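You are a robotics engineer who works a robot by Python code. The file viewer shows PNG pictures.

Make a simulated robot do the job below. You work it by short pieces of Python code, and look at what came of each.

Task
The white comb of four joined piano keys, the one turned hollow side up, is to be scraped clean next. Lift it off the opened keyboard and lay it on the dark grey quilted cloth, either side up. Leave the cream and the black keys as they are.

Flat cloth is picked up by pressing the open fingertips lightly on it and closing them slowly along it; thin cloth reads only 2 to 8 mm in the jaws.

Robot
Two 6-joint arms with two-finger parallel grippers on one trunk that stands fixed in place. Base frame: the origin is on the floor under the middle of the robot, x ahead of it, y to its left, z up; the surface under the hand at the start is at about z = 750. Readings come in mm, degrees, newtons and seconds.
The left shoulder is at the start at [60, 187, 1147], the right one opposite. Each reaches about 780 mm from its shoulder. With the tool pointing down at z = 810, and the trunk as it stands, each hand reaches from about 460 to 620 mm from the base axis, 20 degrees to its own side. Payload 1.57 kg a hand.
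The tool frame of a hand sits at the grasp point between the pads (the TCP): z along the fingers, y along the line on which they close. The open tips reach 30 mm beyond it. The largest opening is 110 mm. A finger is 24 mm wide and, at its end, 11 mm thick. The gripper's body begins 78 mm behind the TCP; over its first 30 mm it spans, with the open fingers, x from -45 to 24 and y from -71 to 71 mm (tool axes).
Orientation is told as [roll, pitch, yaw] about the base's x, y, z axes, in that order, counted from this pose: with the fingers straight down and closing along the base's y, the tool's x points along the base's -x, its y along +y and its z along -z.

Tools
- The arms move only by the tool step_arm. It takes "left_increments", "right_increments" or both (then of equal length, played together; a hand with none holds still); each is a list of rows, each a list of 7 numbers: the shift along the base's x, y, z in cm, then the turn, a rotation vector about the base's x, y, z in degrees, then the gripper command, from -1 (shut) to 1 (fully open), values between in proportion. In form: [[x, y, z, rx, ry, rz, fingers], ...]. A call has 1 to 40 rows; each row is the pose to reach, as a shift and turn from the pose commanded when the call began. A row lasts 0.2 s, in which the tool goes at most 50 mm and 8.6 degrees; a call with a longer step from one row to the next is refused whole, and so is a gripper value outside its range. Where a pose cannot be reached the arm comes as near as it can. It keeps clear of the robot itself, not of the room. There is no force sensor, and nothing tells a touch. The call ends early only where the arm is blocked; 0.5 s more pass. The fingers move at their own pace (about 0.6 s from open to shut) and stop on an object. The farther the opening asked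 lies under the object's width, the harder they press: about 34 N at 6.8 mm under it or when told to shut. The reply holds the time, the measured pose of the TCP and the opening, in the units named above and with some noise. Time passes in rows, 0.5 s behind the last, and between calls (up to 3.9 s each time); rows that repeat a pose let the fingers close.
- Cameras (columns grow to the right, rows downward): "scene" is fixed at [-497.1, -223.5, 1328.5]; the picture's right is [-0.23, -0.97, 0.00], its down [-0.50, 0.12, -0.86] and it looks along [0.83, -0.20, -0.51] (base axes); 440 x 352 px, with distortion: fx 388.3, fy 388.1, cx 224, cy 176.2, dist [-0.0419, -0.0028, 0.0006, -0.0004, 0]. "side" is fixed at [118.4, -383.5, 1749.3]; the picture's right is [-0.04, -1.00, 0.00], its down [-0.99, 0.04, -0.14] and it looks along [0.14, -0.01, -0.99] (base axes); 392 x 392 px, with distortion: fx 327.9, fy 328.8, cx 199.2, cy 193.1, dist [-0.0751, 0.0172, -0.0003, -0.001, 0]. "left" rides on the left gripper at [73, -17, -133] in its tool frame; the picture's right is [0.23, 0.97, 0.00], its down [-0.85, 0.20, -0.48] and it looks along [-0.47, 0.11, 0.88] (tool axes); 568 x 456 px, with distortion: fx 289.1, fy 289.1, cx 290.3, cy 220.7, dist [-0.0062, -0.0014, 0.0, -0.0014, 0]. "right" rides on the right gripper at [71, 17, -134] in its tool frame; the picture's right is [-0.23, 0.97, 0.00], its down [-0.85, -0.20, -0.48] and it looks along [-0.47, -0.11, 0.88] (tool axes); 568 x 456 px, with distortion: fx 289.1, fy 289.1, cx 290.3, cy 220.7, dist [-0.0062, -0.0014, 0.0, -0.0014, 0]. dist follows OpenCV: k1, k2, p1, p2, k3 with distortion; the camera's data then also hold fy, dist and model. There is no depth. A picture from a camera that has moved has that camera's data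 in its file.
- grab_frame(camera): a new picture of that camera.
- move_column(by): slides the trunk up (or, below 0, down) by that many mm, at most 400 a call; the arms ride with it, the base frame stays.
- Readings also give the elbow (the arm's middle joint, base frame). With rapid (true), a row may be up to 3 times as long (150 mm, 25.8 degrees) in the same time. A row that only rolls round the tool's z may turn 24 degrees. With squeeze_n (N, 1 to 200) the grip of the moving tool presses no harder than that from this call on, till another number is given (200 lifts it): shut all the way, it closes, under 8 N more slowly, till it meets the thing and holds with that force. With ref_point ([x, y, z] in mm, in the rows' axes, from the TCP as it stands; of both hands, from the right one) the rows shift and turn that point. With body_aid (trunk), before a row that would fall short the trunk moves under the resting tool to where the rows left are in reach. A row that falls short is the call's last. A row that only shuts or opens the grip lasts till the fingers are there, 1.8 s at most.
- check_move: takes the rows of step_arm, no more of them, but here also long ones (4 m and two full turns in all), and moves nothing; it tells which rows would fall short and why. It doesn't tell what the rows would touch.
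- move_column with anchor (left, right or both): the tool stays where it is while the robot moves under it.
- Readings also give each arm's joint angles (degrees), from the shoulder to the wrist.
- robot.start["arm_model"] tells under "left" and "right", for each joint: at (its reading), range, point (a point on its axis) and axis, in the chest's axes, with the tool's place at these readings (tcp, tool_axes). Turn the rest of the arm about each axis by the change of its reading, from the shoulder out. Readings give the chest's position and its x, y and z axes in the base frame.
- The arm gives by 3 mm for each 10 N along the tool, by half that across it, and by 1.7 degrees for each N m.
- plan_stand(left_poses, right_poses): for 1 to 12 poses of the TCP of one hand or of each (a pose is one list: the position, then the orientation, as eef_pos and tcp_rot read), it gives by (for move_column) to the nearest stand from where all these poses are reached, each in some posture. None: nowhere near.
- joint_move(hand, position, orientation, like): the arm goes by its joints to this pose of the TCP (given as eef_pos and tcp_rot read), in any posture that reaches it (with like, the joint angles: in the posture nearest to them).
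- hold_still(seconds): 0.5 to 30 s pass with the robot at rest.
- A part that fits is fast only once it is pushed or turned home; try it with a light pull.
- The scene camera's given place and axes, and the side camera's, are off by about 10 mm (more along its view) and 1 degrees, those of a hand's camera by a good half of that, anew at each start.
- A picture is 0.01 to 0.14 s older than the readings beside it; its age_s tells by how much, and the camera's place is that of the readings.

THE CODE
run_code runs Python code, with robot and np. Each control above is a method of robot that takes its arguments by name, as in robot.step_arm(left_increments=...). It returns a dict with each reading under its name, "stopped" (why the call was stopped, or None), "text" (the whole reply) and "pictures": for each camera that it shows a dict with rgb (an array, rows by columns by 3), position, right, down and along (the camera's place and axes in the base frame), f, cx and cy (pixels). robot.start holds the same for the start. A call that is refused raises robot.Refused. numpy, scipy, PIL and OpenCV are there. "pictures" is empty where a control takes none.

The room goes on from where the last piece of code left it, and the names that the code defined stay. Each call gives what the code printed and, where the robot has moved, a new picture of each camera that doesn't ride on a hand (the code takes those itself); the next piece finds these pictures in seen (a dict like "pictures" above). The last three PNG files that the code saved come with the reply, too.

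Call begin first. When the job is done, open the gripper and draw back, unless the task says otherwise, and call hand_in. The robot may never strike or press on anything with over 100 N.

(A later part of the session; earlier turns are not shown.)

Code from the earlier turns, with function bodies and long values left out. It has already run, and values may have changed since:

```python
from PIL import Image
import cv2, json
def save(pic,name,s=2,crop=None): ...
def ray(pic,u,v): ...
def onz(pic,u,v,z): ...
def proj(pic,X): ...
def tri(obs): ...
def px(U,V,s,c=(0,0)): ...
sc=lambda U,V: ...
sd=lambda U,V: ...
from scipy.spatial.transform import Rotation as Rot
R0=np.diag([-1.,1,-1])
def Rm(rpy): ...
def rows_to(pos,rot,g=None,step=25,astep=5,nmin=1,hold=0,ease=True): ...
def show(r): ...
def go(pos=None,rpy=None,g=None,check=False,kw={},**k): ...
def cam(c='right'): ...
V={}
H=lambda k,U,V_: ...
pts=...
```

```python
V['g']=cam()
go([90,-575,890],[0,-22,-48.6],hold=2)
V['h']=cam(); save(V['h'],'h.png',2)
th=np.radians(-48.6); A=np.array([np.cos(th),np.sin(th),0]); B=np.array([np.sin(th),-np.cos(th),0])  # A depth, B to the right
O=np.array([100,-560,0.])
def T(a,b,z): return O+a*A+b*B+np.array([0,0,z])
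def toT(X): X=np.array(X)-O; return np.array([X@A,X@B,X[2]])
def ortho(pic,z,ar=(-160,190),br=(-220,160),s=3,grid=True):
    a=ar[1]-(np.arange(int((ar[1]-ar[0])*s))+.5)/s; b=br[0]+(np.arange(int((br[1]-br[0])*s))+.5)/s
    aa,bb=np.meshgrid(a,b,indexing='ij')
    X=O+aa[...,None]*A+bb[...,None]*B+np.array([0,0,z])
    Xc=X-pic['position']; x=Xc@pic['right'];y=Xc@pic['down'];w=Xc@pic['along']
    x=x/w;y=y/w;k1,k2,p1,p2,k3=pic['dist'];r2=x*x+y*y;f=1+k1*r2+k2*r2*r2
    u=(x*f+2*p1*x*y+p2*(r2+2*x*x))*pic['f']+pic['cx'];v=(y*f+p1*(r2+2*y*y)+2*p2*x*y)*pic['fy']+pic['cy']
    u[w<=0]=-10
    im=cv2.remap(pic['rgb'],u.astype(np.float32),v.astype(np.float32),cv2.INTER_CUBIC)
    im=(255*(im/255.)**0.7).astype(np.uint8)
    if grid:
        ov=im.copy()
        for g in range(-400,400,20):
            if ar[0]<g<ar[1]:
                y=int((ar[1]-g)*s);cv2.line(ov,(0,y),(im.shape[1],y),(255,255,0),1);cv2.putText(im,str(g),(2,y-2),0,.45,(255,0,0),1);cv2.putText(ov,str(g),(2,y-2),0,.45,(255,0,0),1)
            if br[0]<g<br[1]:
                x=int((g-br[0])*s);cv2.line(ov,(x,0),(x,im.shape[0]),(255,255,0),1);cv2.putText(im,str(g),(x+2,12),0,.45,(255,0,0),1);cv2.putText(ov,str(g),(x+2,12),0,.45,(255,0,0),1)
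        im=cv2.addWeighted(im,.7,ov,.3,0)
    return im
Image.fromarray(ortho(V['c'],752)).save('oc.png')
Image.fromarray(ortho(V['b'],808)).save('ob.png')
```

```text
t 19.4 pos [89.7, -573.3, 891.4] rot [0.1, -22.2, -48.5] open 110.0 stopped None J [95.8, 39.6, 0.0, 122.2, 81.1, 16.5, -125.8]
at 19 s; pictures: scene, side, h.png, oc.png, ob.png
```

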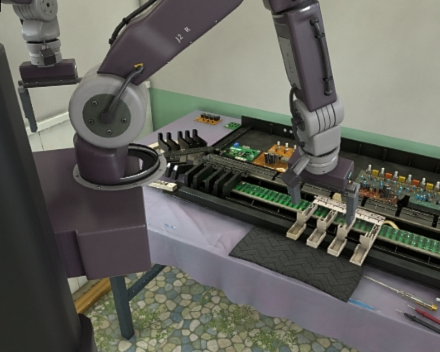

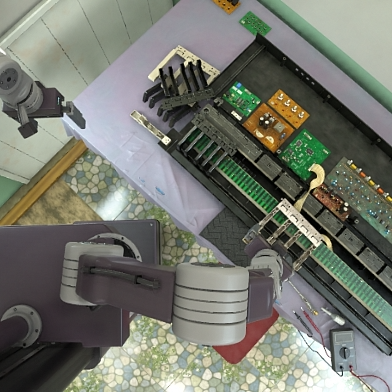

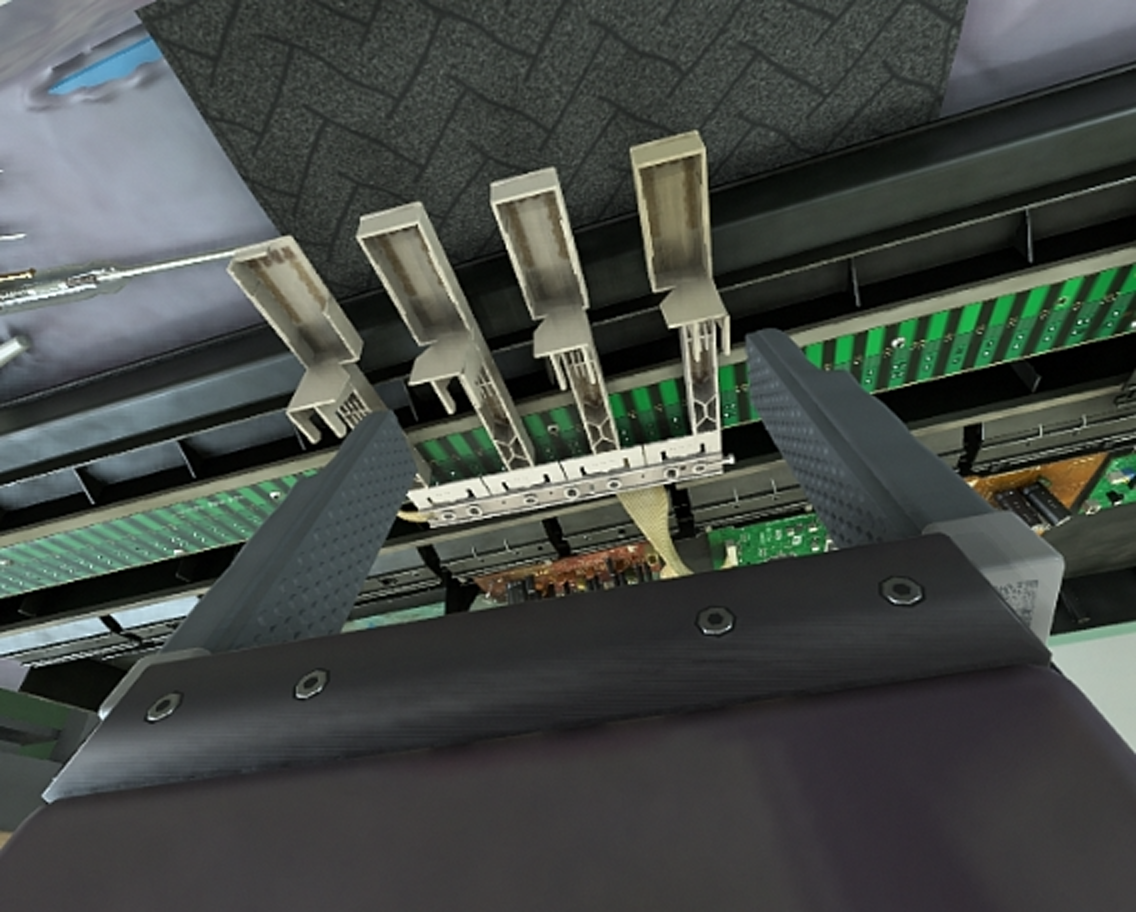

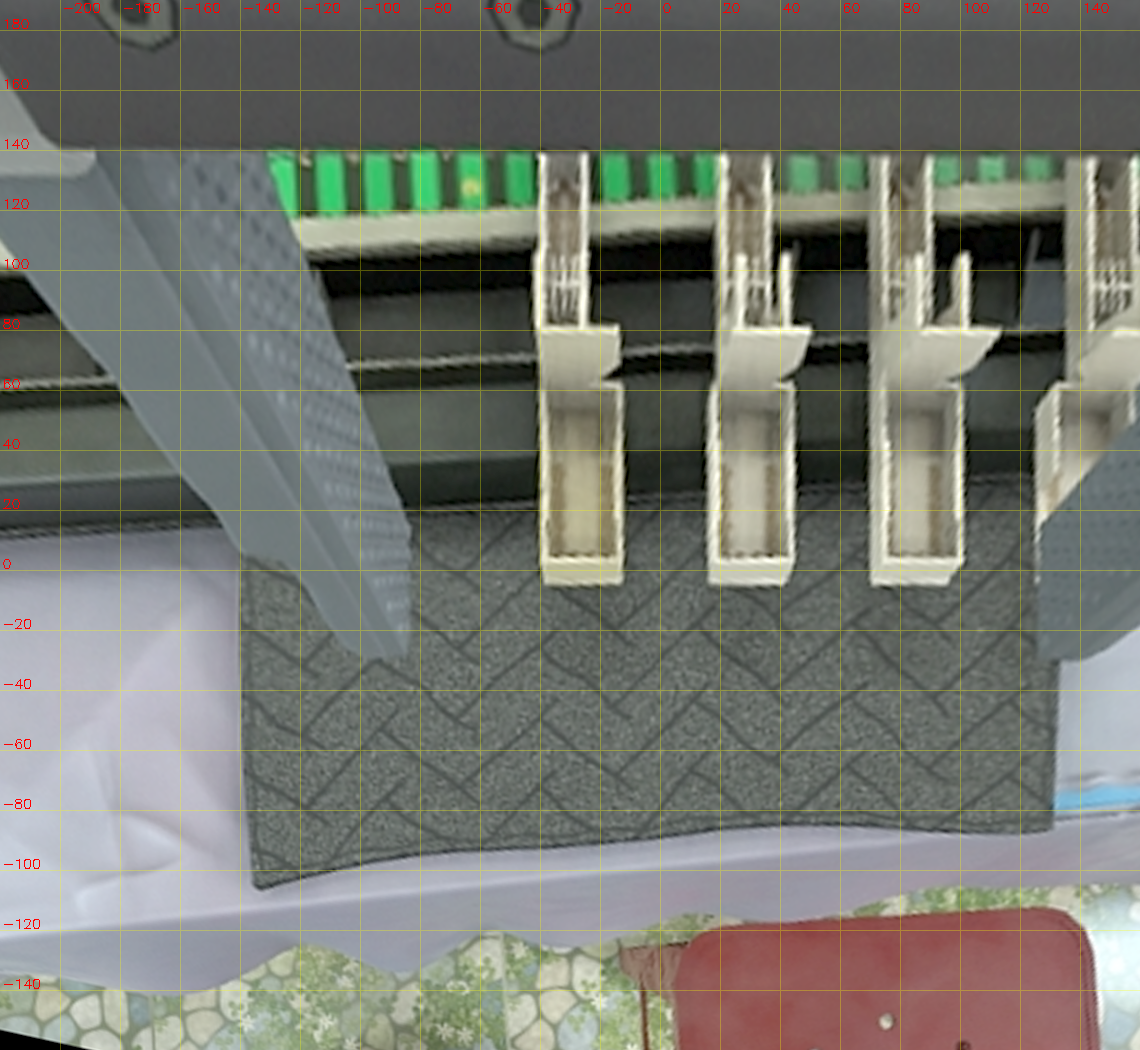

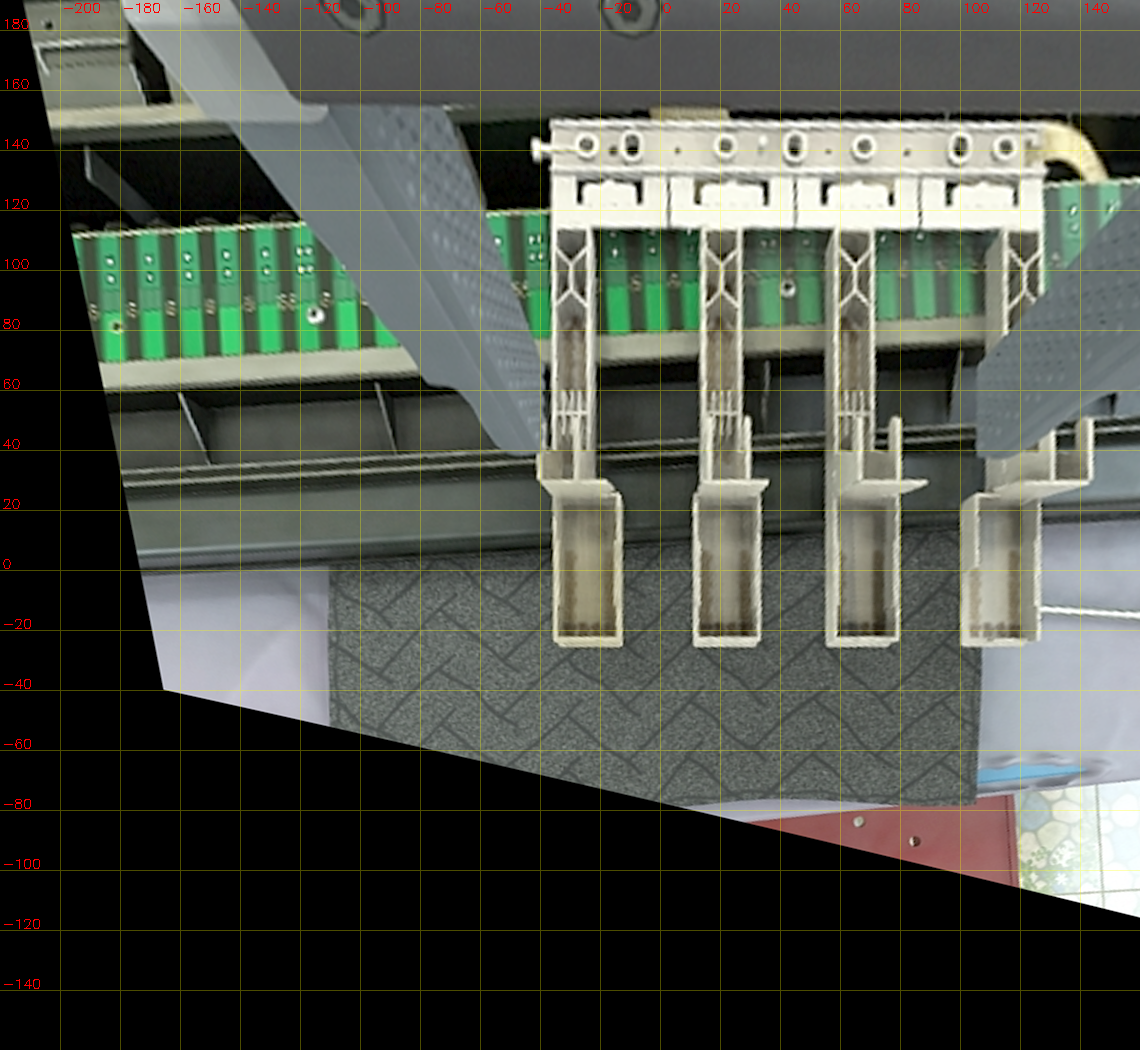

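```python
from scipy.optimize import least_squares
mask=np.zeros((456,568),np.uint8)
poly=np.array([(0,0),(1136,0),(1136,600),(1075,540),(1020,500),(870,360),(790,315),(735,320),(735,410),(820,540),(370,605),(430,470),(395,395),(280,470),(150,640),(0,720)])//2
cv2.fillPoly(mask,[poly.astype(np.int32)],255)
sift=cv2.SIFT_create(4000,contrastThreshold=0.015)
F={}
for k,p in V.items():
    g=cv2.cvtColor(p['rgb'],cv2.COLOR_RGB2GRAY); g=cv2.resize(g,None,fx=2,fy=2,interpolation=cv2.INTER_CUBIC)
    kp,d=sift.detectAndCompute(g,cv2.resize(mask,None,fx=2,fy=2))
    F[k]=(np.array([((q.pt[0]+.5)/2-.5-.125,(q.pt[1]+.5)/2-.5-.125) for q in kp]),d)
def norm(p,uv):
    K=np.array([[p['f'],0,p['cx']],[0,p['fy'],p['cy']],[0,0,1]])
    q=cv2.undistortPoints(uv.reshape(-1,1,2).astype(float),K,np.array(p['dist'],float))[:,0]
    return np.c_[q,np.ones(len(q))]
def CR(p): return np.stack([p['right'],p['down'],p['along']],1)
ks=list(V); M=[]
bf=cv2.BFMatcher()
def tri2(o1,d1,o2,d2):
    d1=d1/np.linalg.norm(d1,axis=1)[:,None];d2=d2/np.linalg.norm(d2,axis=1)[:,None]
    n=np.cross(d1,d2);nn=np.linalg.norm(n,axis=1);w=o2-o1
    e=(n@w)/nn; t1=np.einsum('ij,ij->i',np.cross(w,d2),n)/nn**2; t2=np.einsum('ij,ij->i',np.cross(w,d1),n)/nn**2
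    return e,t1,t2,(o1+d1*t1[:,None]+o2+d2*t2[:,None])/2
for i,k in enumerate(ks):
    for l in ks[i+1:]:
        m=[a for a,b in bf.knnMatch(F[k][1],F[l][1],k=2) if a.distance<.72*b.distance]
        if len(m)<5: continue
        n1=norm(V[k],F[k][0][[a.queryIdx for a in m]]);n2=norm(V[l],F[l][0][[a.trainIdx for a in m]])
        e,t1,t2,X=tri2(V[k]['position'],n1@CR(V[k]).T,V[l]['position'],n2@CR(V[l]).T)
        ok=(np.abs(e)/t1<.03)&(t1>100)&(t2>100)&(X[:,2]>-100)&(X[:,2]<850)
        if ok.sum()>4: M.append((k,l,n1[ok],n2[ok])); print(k,l,ok.sum(),np.median(e[ok]).round(1),end=' | ')
def pose(k,x):
    p=V[k];R=CR(p);i=ks.index(k);y=x[6+6*i:12+6*i]
    return p['position']+R@x[3:6]+y[3:], Rot.from_rotvec(np.radians(y[:3])).as_matrix()@R@Rot.from_rotvec(np.radians(x[:3])).as_matrix()
def res(x):
    ps={k:pose(k,x) for k in ks};out=[]
    for k,l,n1,n2 in M:
        e,t1,t2,X=tri2(ps[k][0],n1@ps[k][1].T,ps[l][0],n2@ps[l][1].T)
        r=e/np.hypot(t1,t2)*289/.3
        out.append(np.sign(r)*np.sqrt(np.log1p(r*r))*min(1,np.sqrt(60/len(r))))
    out+= [x[:3]/.6,x[3:6]/5,(x[6:].reshape(-1,6)/[.12,.12,.12,.5,.5,.5]).ravel()]
    return np.concatenate(out)
s=least_squares(res,np.zeros(6+6*len(ks)))
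np.set_printoptions(precision=2,suppress=True)
print('\nmount',s.x[:6],'sd',np.sqrt(np.diag(np.linalg.inv(s.jac.T@s.jac)))[:6]);print(s.x[6:].reshape(-1,6),s.cost,len(s.fun))
xm=s.x.copy()
```

```text
a b 104 0.8 | a c 6 -1.2 | a e 24 2.2 | a f 16 2.3 | a g 54 1.9 | a h 29 1.2 | b c 93 -0.7 | b d 22 -0.2 | b e 35 2.5 | b f 21 5.2 | b g 146 1.7 | b h 164 0.5 | c d 282 0.3 | c e 11 -0.9 | c g 24 -0.5 | c h 44 0.6 | d g 6 1.8 | d h 18 -1.9 | e f 37 1.8 | e g 383 2.1 | e h 8 2.0 | f g 20 1.9 | g h 12 1.1 | 
mount [-0.21 -0.28 -0.3   3.36 -4.58 -1.44] sd [0.12 0.12 0.14 0.73 0.93 1.19]
[[-0.02 -0.    0.04 -0.23 -0.22  0.33]
 [ 0.03 -0.04  0.05 -0.42  0.01  0.06]
 [-0.1  -0.03 -0.06 -0.03  0.34 -0.34]
 [ 0.04 -0.03  0.04  0.28 -0.29 -0.37]
 [ 0.03  0.03  0.06 -0.04 -0.02 -0.13]
 [-0.01 -0.06 -0.04  0.17 -0.18 -0.27]
 [-0.06  0.11 -0.08  0.07  0.04 -0.26]
 [ 0.12  0.02  0.03  0.2   0.32  0.98]] 413.8636047127703 1613
at 19 s; pictures: none, as the robot has not moved
```

```python
def fix(p,k=None):
    q=dict(p)
    if k is not None: o,R=pose(k,xm)
    else:
        R=CR(p);o=p['position']+R@xm[3:6];R=R@Rot.from_rotvec(np.radians(xm[:3])).as_matrix()
    q['position']=o;q['right'],q['down'],q['along']=R.T
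    return q
W={k:fix(V[k],k) for k in V}
r=robot.grab_frame(camera='right');p=r['pictures']['right']
Rt=Rm(r['right_tcp_rot']).as_matrix()@R0; tp=np.array(r['right_eef_pos'])
im=cv2.resize(p['rgb'],None,fx=4,fy=4,interpolation=cv2.INTER_CUBIC)
for pp,col in((p,(255,0,0)),(fix(p),(0,255,0))):
    for sy in(-1,1):
        X=[tp+Rt@np.array([x,sy*55,z]) for x,z in((12,-30),(12,30),(-12,30),(-12,-30))]
        uv=(proj(pp,X)+.5)*4-.5
        cv2.polylines(im,[uv.astype(np.int32)],False,col,1)
Image.fromarray(im[560:1360,500:1800]).save('fing.png')
H=lambda k,U,V_:(W[k],*px(U,V_,2))
pts={
'k1 tipL(top)':[H('b',716,163),H('c',675,403),H('e',441,363),H('f',422,251),H('h',704,148)],
'k1 tipR(top)':[H('b',649,177),H('c',633,411),H('e',415,402),H('f',440,299),H('h',635,167)],
'k2 tipL':[H('a',549,18),H('b',581,198),H('c',583,421),H('f',457,345),H('h',558,188)],
'k2 tipR':[H('a',493,32),H('b',520,212),H('c',540,431),H('f',469,379),H('h',492,205)],
'k3 tipL':[H('a',440,50),H('b',459,229),H('c',496,438),H('f',481,411),H('h',422,221)],
'k3 tipR':[H('a',383,64),H('b',396,244),H('c',452,447),H('f',490,436),H('h',357,238)],
'k4 tipR':[H('a',276,97),H('b',277,274),H('h',228,269),H('d',524,388)],
'k1 tipL(bot)':[H('c',671,390),H('f',421,229),H('h',697,130),H('e',444,354)],
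'hole mid':[H('a',566,407),H('b',591,571),H('f',841,360),H('h',572,492)],
'hole L':[H('a',698,379),H('b',735,546),H('f',908,232),H('h',699,467)],
'hole R':[H('a',437,434),H('b',453,596),H('h',450,516)],
'screw':[H('a',882,233),H('b',940,400),H('h',898,343)],
'pad':[H('a',743,259),H('e',664,469),H('f',771,131),H('c',735,552)],
'hook2':[H('a',521,154),H('b',551,352),H('c',560,529),H('h',534,358)],
'hook3':[H('a',407,183),H('b',423,381),H('c',472,545),H('h',409,386)],
'clothFR':[H('b',257,91),H('c',346,320),H('d',559,224),H('e',210,468),H('f',400,420)],
'clothFL':[H('c',835,163),H('d',1082,336),H('e',436,17)],
'clothBL':[H('a',883,35),H('b',942,187),H('c',850,372),H('e',656,208),H('h',940,118)],
}
for k,o in pts.items():
    X,e=tri(o);print(k,toT(X),e)
Image.fromarray(ortho(W['f'],752,s=3)).save('of.png')
Image.fromarray(ortho(W['b'],808,s=3)).save('ob.png')
```

```text
Traceback (most recent call last):
  File "code13", line 11, in <module>
    Rt=Rm(r['right_tcp_rot']).as_matrix()@R0; tp=np.array(r['right_eef_pos'])
          ~^^^^^^^^^^^^^^^^^
KeyError: 'right_tcp_rot'
at 19 s; pictures: none, as the robot has not moved
```

```python
r=robot.hold_still(seconds=0.5);p=cam()
Rt=Rm(r['right_tcp_rot']).as_matrix()@R0; tp=np.array(r['right_eef_pos'])
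im=cv2.resize(p['rgb'],None,fx=4,fy=4,interpolation=cv2.INTER_CUBIC)
for pp,col in((p,(255,0,0)),(fix(p),(0,255,0))):
    for sy in(-1,1):
        X=[tp+Rt@np.array([x,sy*55,z]) for x,z in((12,-30),(12,30),(-12,30),(-12,-30))]
        uv=(proj(pp,X)+.5)*4-.5
        cv2.polylines(im,[uv.astype(np.int32)],False,col,1)
Image.fromarray(im[560:1360,500:1800]).save('fing.png')
H=lambda k,U,V_:(W[k],*px(U,V_,2))
pts={
'k1 tipL(top)':[H('b',716,163),H('c',675,403),H('e',441,363),H('f',422,251),H('h',704,148)],
'k1 tipR(top)':[H('b',649,177),H('c',633,411),H('e',415,402),H('f',440,299),H('h',635,167)],
'k2 tipL':[H('a',549,18),H('b',581,198),H('c',583,421),H('f',457,345),H('h',558,188)],
'k2 tipR':[H('a',493,32),H('b',520,212),H('c',540,431),H('f',469,379),H('h',492,205)],
'k3 tipL':[H('a',440,50),H('b',459,229),H('c',496,438),H('f',481,411),H('h',422,221)],
'k3 tipR':[H('a',383,64),H('b',396,244),H('c',452,447),H('f',490,436),H('h',357,238)],
'k4 tipR':[H('a',276,97),H('b',277,274),H('h',228,269),H('d',524,388)],
'k1 tipL(bot)':[H('c',671,390),H('f',421,229),H('h',697,130),H('e',444,354)],
'hole mid':[H('a',566,407),H('b',591,571),H('f',841,360),H('h',572,492)],
'hole L':[H('a',698,379),H('b',735,546),H('f',908,232),H('h',699,467)],
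'hole R':[H('a',437,434),H('b',453,596),H('h',450,516)],
'screw':[H('a',882,233),H('b',940,400),H('h',898,343)],
'pad':[H('a',743,259),H('e',664,469),H('f',771,131),H('c',735,552)],
'hook2':[H('a',521,154),H('b',551,352),H('c',560,529),H('h',534,358)],
'hook3':[H('a',407,183),H('b',423,381),H('c',472,545),H('h',409,386)],
'clothFR':[H('b',257,91),H('c',346,320),H('d',559,224),H('e',210,468),H('f',400,420)],
'clothFL':[H('c',835,163),H('d',1082,336),H('e',436,17)],
'clothBL':[H('a',883,35),H('b',942,187),H('c',850,372),H('e',656,208),H('h',940,118)],
}
for k,o in pts.items():
    X,e=tri(o);print(k,toT(X),e)
Image.fromarray(ortho(W['f'],752,s=3)).save('of.png')
Image.fromarray(ortho(W['b'],808,s=3)).save('ob.png')
```

```text
k1 tipL(top) [-27.2  -38.47 807.  ] [0.1, 1.1, 1.1, 0.5, 0.6]
k1 tipR(top) [-26.88 -16.61 806.85] [1.5, 1.1, 1.1, 0.5, 0.3]
k2 tipL [-26.49   8.16 806.94] [0.6, 0.4, 0.5, 0.6, 0.5]
k2 tipR [-26.61  30.16 807.33] [0.3, 0.6, 0.8, 0.8, 0.4]
k3 tipL [-26.43  53.23 806.95] [0.9, 0.2, 0.4, 0.4, 1.0]
k3 tipR [-26.54  76.73 806.55] [0.1, 0.3, 0.3, 0.5, 0.5]
k4 tipR [-26.53 125.67 803.29] [0.2, 0.2, 1.4, 1.7]
k1 tipL(bot) [-28.27 -38.25 795.86] [0.2, 0.2, 0.1, 0.4]
hole mid [135.51  41.12 810.42] [0.4, 0.2, 0.3, 0.4]
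hole L [135.35 -27.39 810.38] [0.4, 0.2, 0.6, 0.8]
hole R [136.29 111.03 810.17] [1.0, 0.2, 1.2]
screw [  87.56 -123.71  795.94] [0.2, 0.2, 0.1]
pad [ 85.45 -59.15 794.88] [0.3, 0.8, 0.6, 0.7]
hook2 [ 16.44  28.98 834.18] [0.5, 0.5, 0.2, 0.6]
hook3 [ 16.3   75.09 834.79] [0.2, 0.3, 0.6, 0.5]
clothFR [-89.74 127.59 753.6 ] [0.3, 0.3, 0.4, 0.3, 0.8]
clothFL [-109.39 -135.58  755.19] [0.2, 0.9, 1.0]
clothBL [   7.61 -142.07  752.6 ] [0.4, 1.3, 3.7, 1.0, 2.4]
at 20 s; pictures: scene, side, fing.png, of.png, ob.png
```

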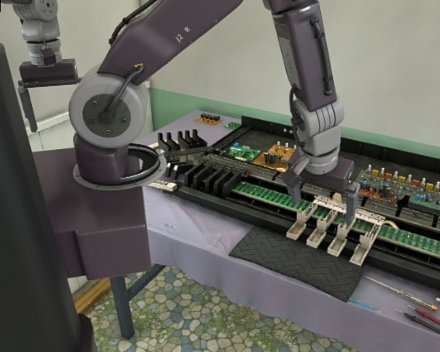

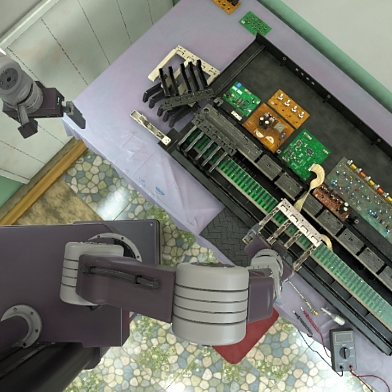

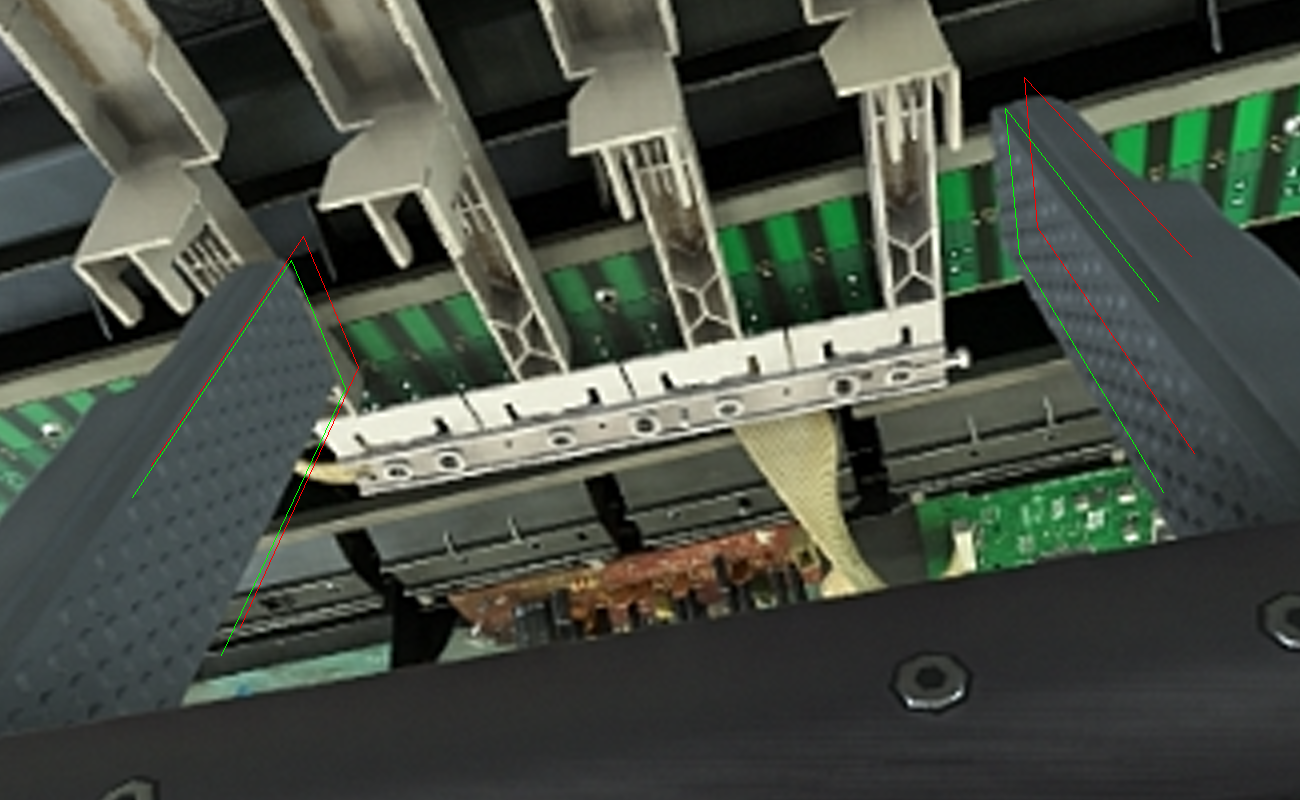

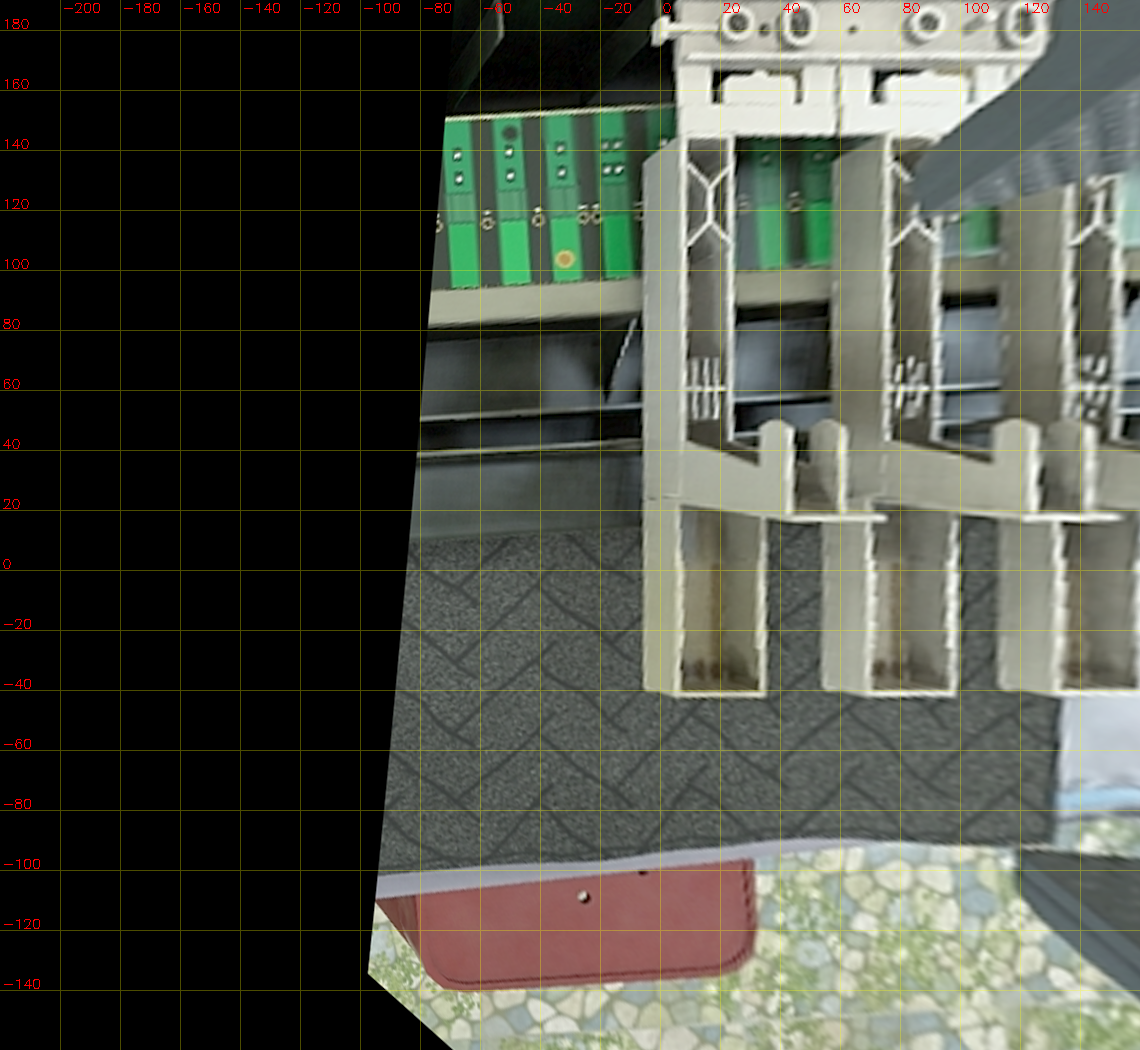

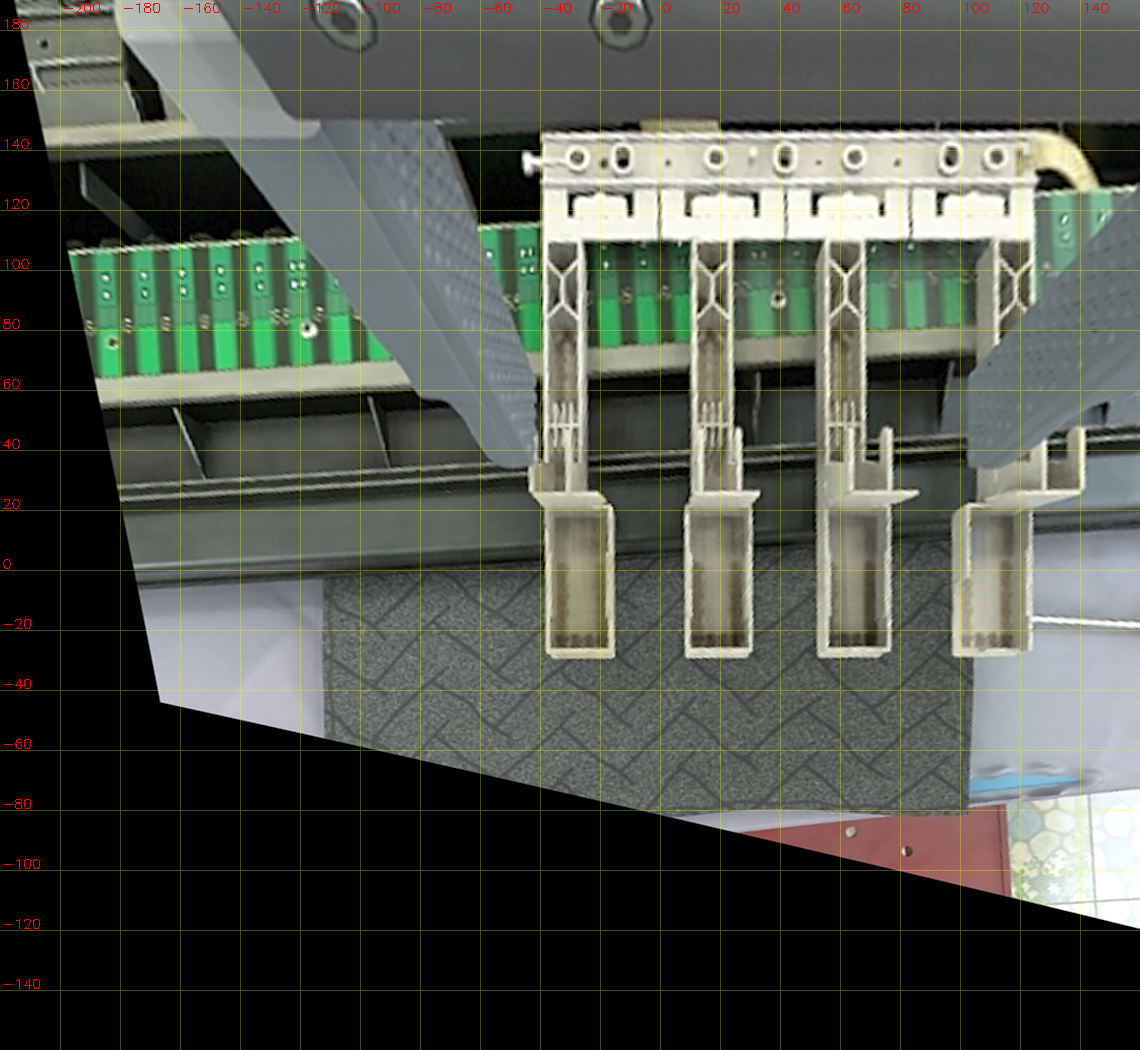

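```python
for k in W: print(k,toT(W[k]['position']))
ims=[]
for k in ['a','b','c','d','e','f','g','h']:
    im=ortho(W[k],754,ar=(-10,40),br=(-200,0),s=3,grid=False)
    im=np.clip(im.astype(float)*1.6,0,255).astype(np.uint8)
    for g in range(0,40,10):
        y=int((40-g)*3)
        for x in range(0,600,60): cv2.line(im,(x,y),(x+6,y),(255,255,0),1)
        cv2.putText(im,str(g),(8,y+4),0,.4,(255,0,0),1)
    cv2.putText(im,k,(560,20),0,.7,(255,0,0),2)
    ims.append(im)
Image.fromarray(np.vstack([np.hstack(ims[i:i+2]) for i in range(0,8,2)])).resize((1500,750)).save('edge.png')
Image.fromarray(ortho(W['c'],754,ar=(-150,50),s=3)).save('oc.png')
Image.fromarray(ortho(W['d'],754,ar=(-150,50),s=3)).save('od.png')
```

```text
a [  12.14    1.63 1081.69]
b [ -48.73    1.67 1022.81]
c [-153.54  -22.84 1063.41]
d [-131.9   126.92 1032.79]
e [ -38.65 -147.71 1034.9 ]
f [  13.99 -162.87  962.39]
g [ -53.72  -72.39 1043.2 ]
h [-115.79   -3.22  985.87]
at 20 s; pictures: edge.png, oc.png, od.png
```

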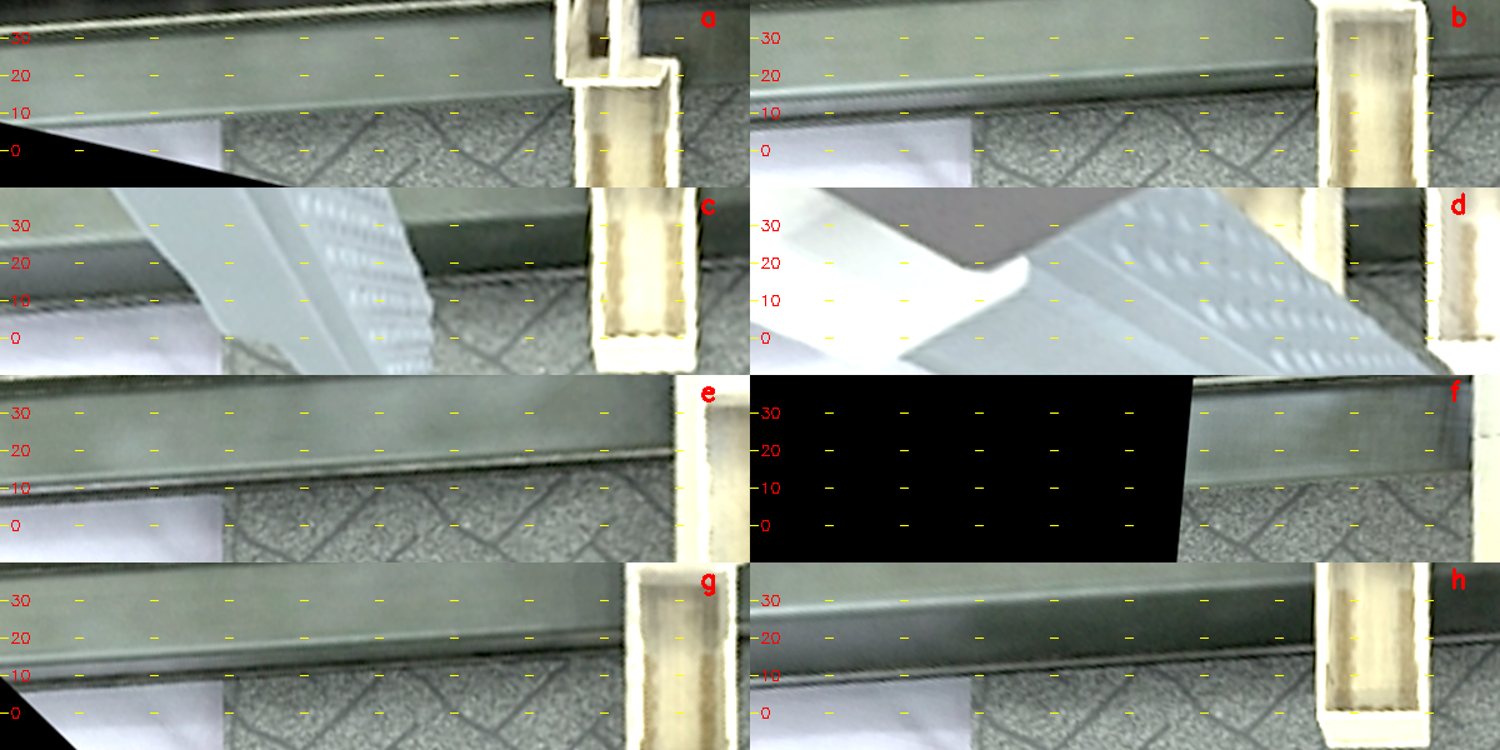

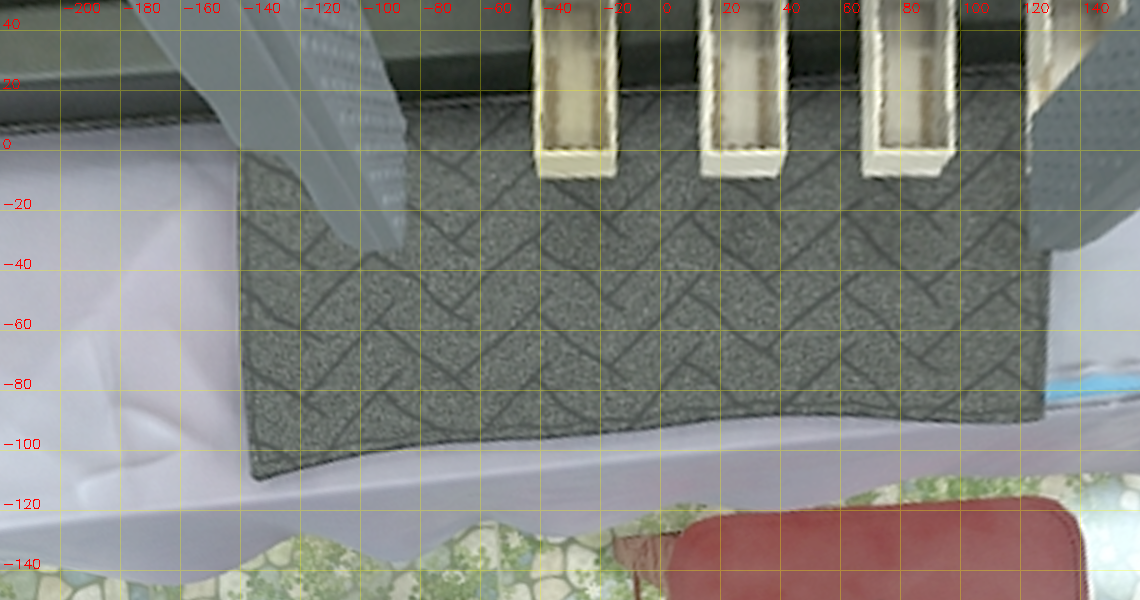

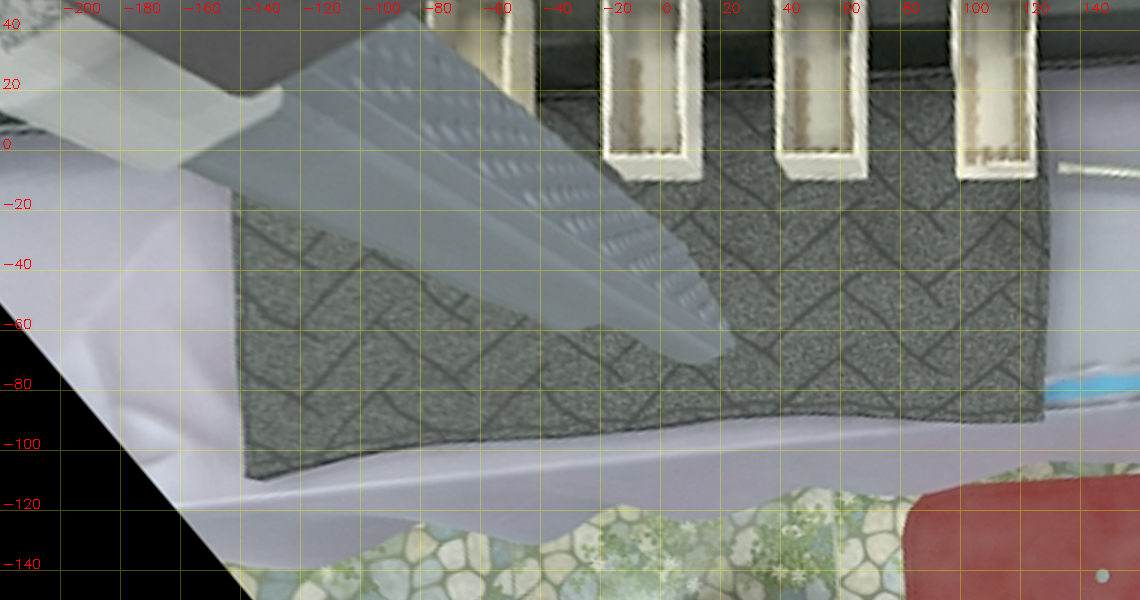

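```python
G=lambda w:-1+2*w/110
go(T(60,39.3,900),[0,0,-48.6],g=G(74))
r=go(T(60,39.3,855),hold=3,step=15)
print(toT(r['right_eef_pos']))
p=fix(cam());W['i']=p
save(p,'i.png',2)
Image.fromarray(ortho(p,807,ar=(-50,160),br=(-70,160),s=5)).save('oi.png')
```

```text
t 21.4 pos [107.7, -631.3, 901.9] rot [-0.1, 0.2, -48.5] open 74.0 stopped None J [83.7, 51.2, 0.0, 83.8, -0.2, 44.9, -35.2]
t 22.6 pos [109.1, -631.9, 855.0] rot [-0.1, 0.1, -48.5] open 74.0 stopped None J [83.6, 57.4, 0.0, 83.0, -0.1, 39.4, -35.2]
[ 59.95  40.72 855.  ]
at 23 s; pictures: scene, side, i.png, oi.png
```

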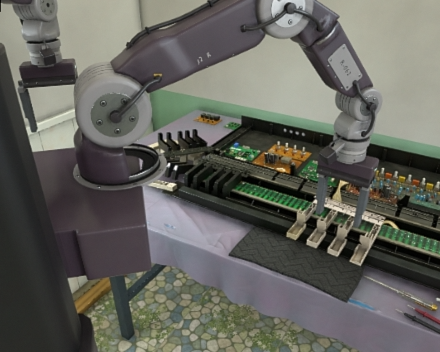

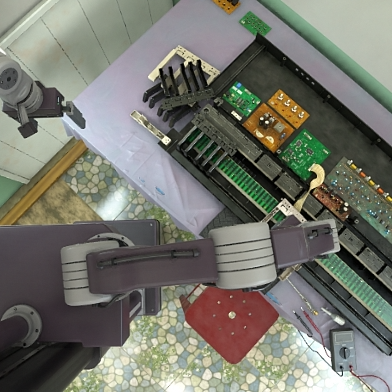

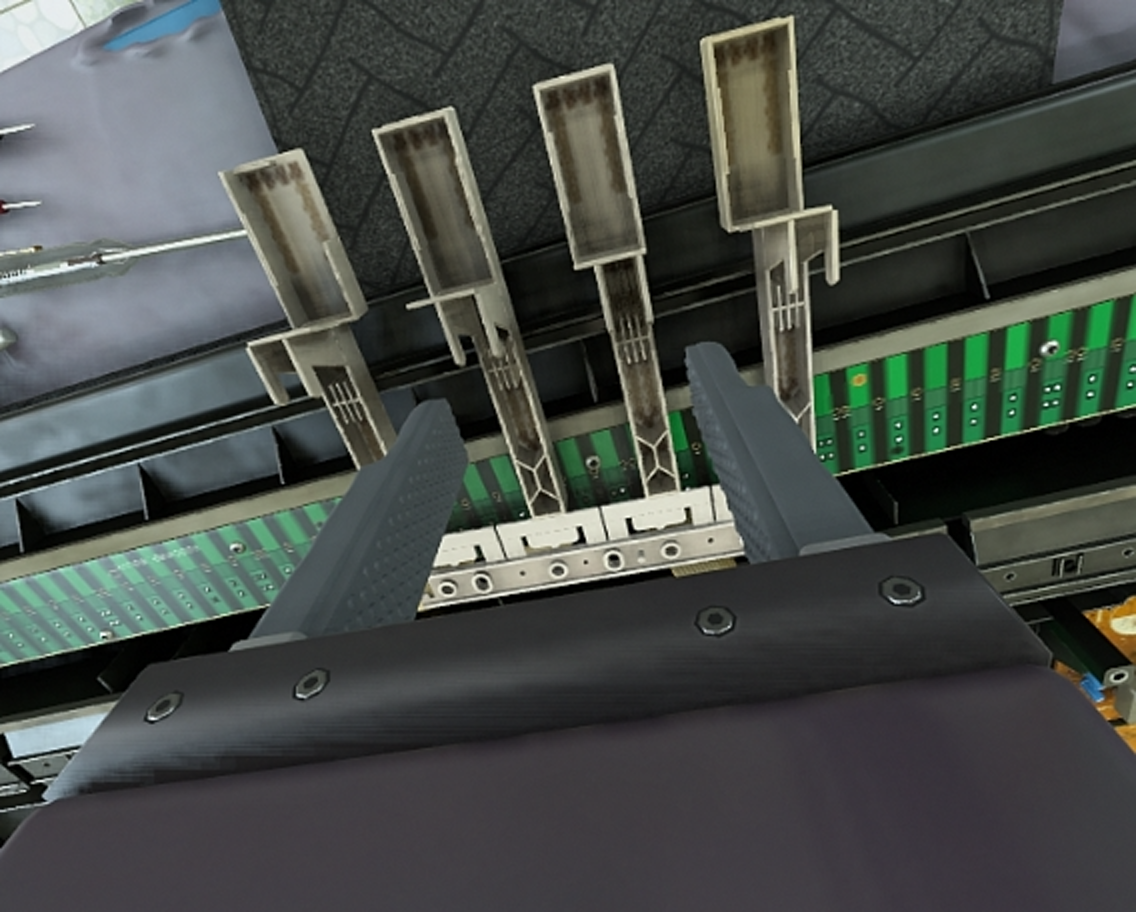

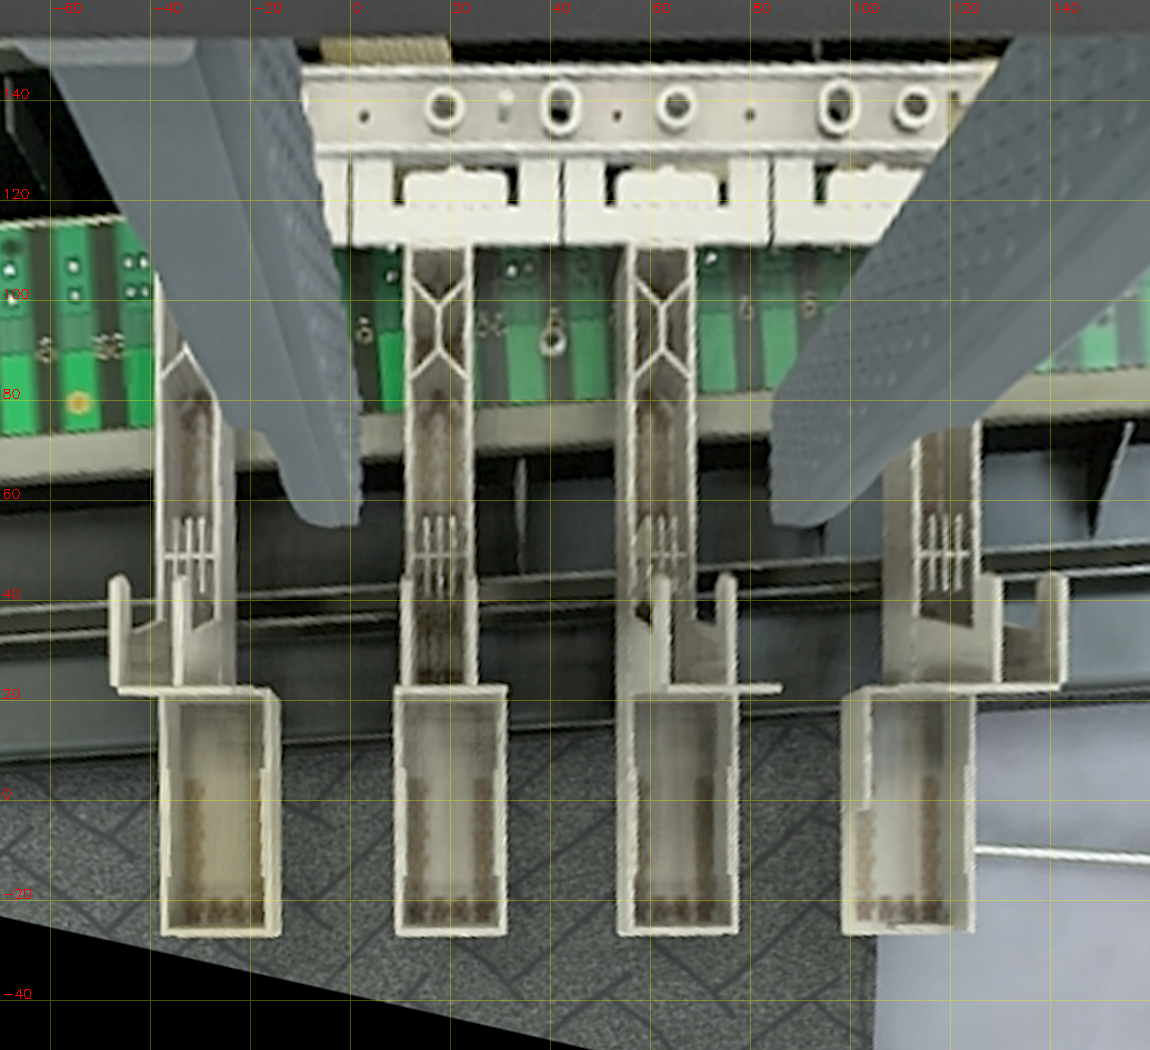

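```python
r=go(T(59,39.3,828.8),hold=3,step=6)
print(toT(r['right_eef_pos']))
p=fix(cam());W['j']=p
save(p,'j.png',2)
Image.fromarray(ortho(p,799,ar=(-50,160),br=(-70,160),s=5)).save('oi.png')
```

```text
t 24.3 pos [109.5, -629.6, 830.7] rot [-0.1, 0.1, -48.5] open 74.0 stopped None J [83.7, 61.1, 0.0, 82.3, -0.1, 36.5, -35.2]
[ 58.49  38.9  830.7 ]
at 24 s; pictures: scene, side, j.png, oi.png
```

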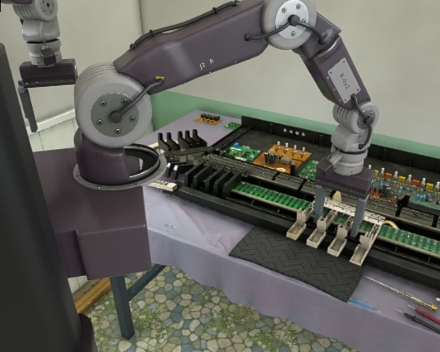

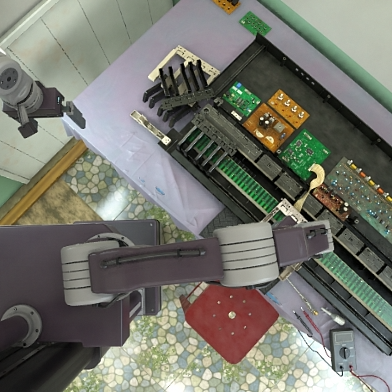

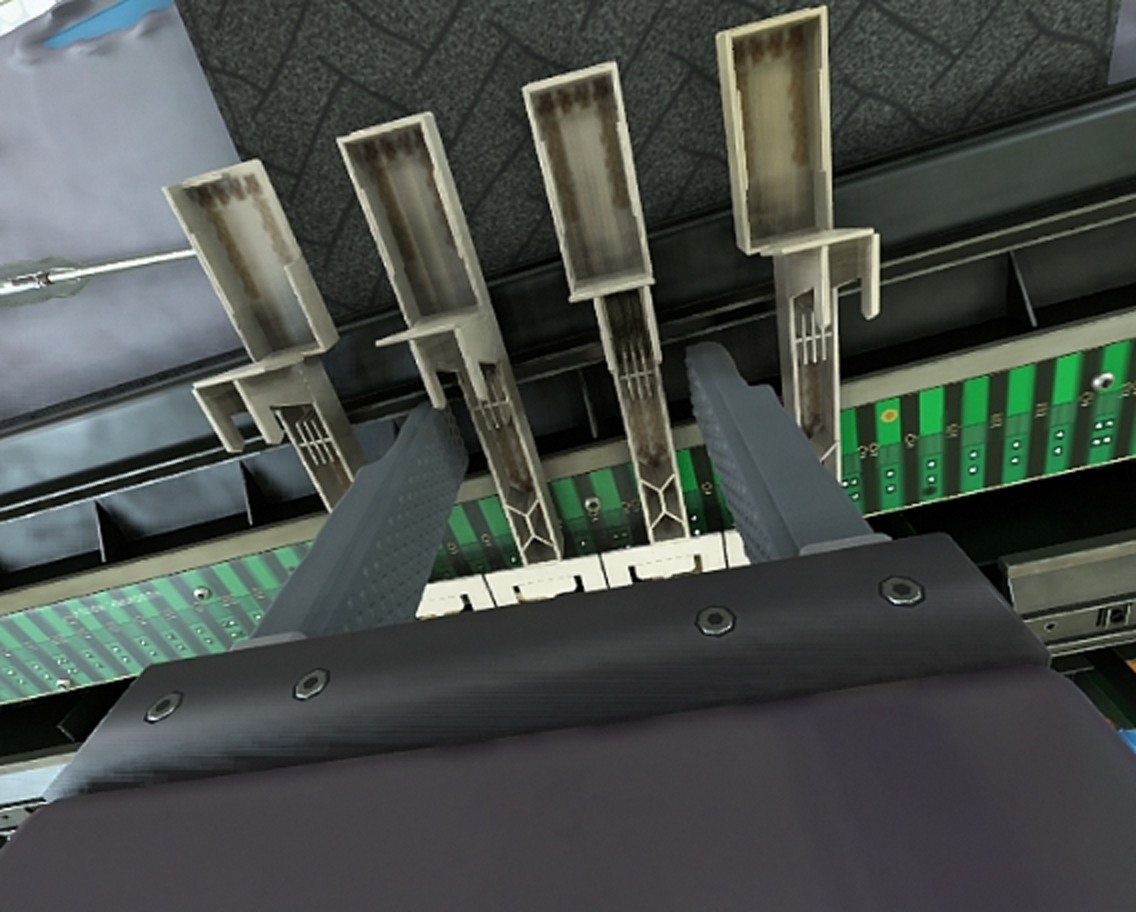

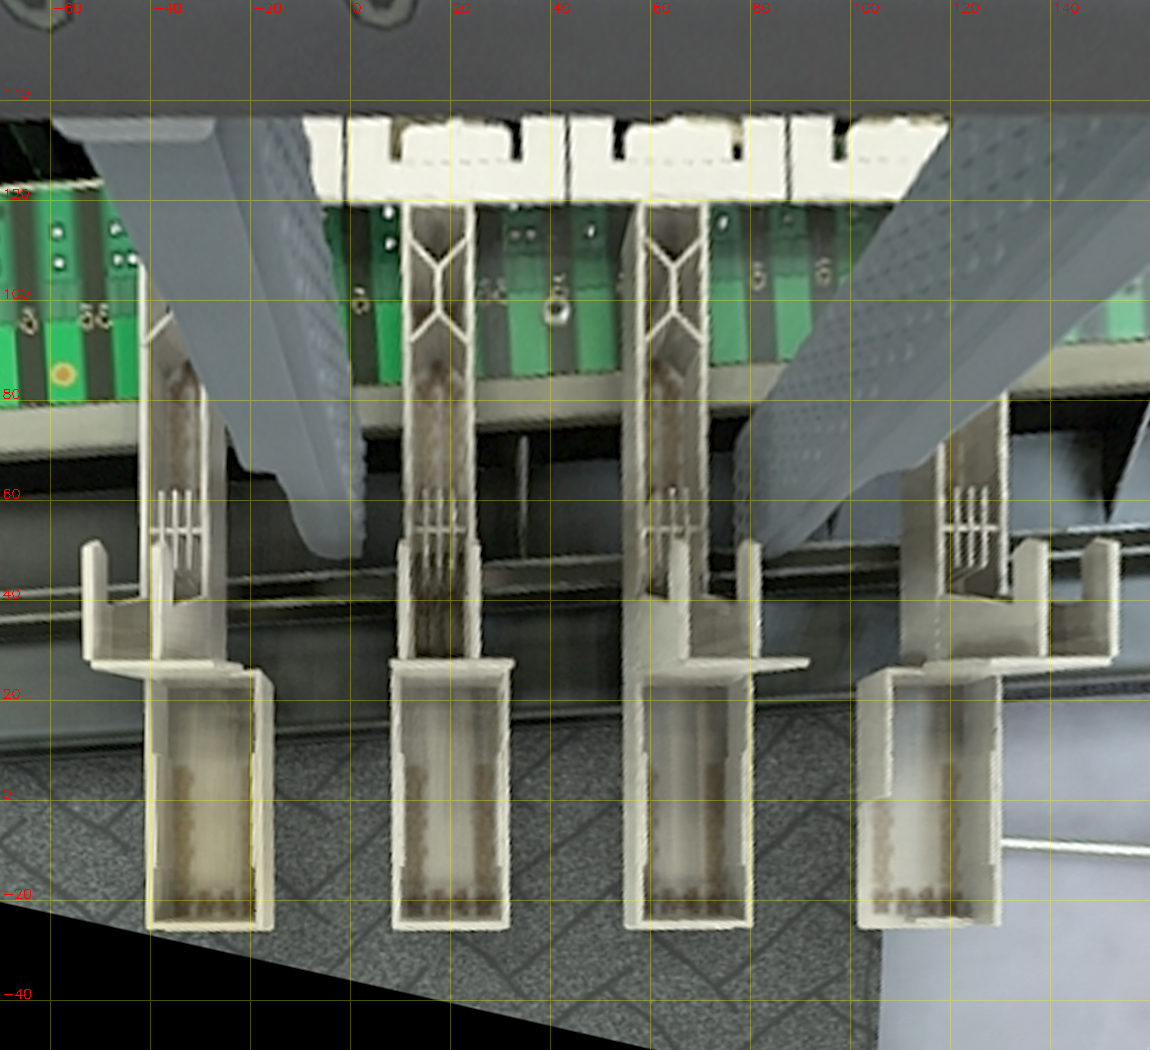

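```python
r=go(T(59,39.8,826.8),hold=4,step=6)
print(toT(r['right_eef_pos']))
r=robot.hold_still(seconds=0.5);print(toT(r['right_eef_pos']), r['chest position'])
```

```text
t 25.4 pos [107.5, -630.9, 827.5] rot [-0.1, 0.1, -48.5] open 74.0 stopped None J [83.8, 61.5, 0.0, 81.9, -0.1, 36.5, -35.3]
[ 58.14  41.26 827.5 ]
[ 58.14  41.26 827.5 ] [0.5, -2.6, 1148.2]
at 26 s; pictures: scene, side
```

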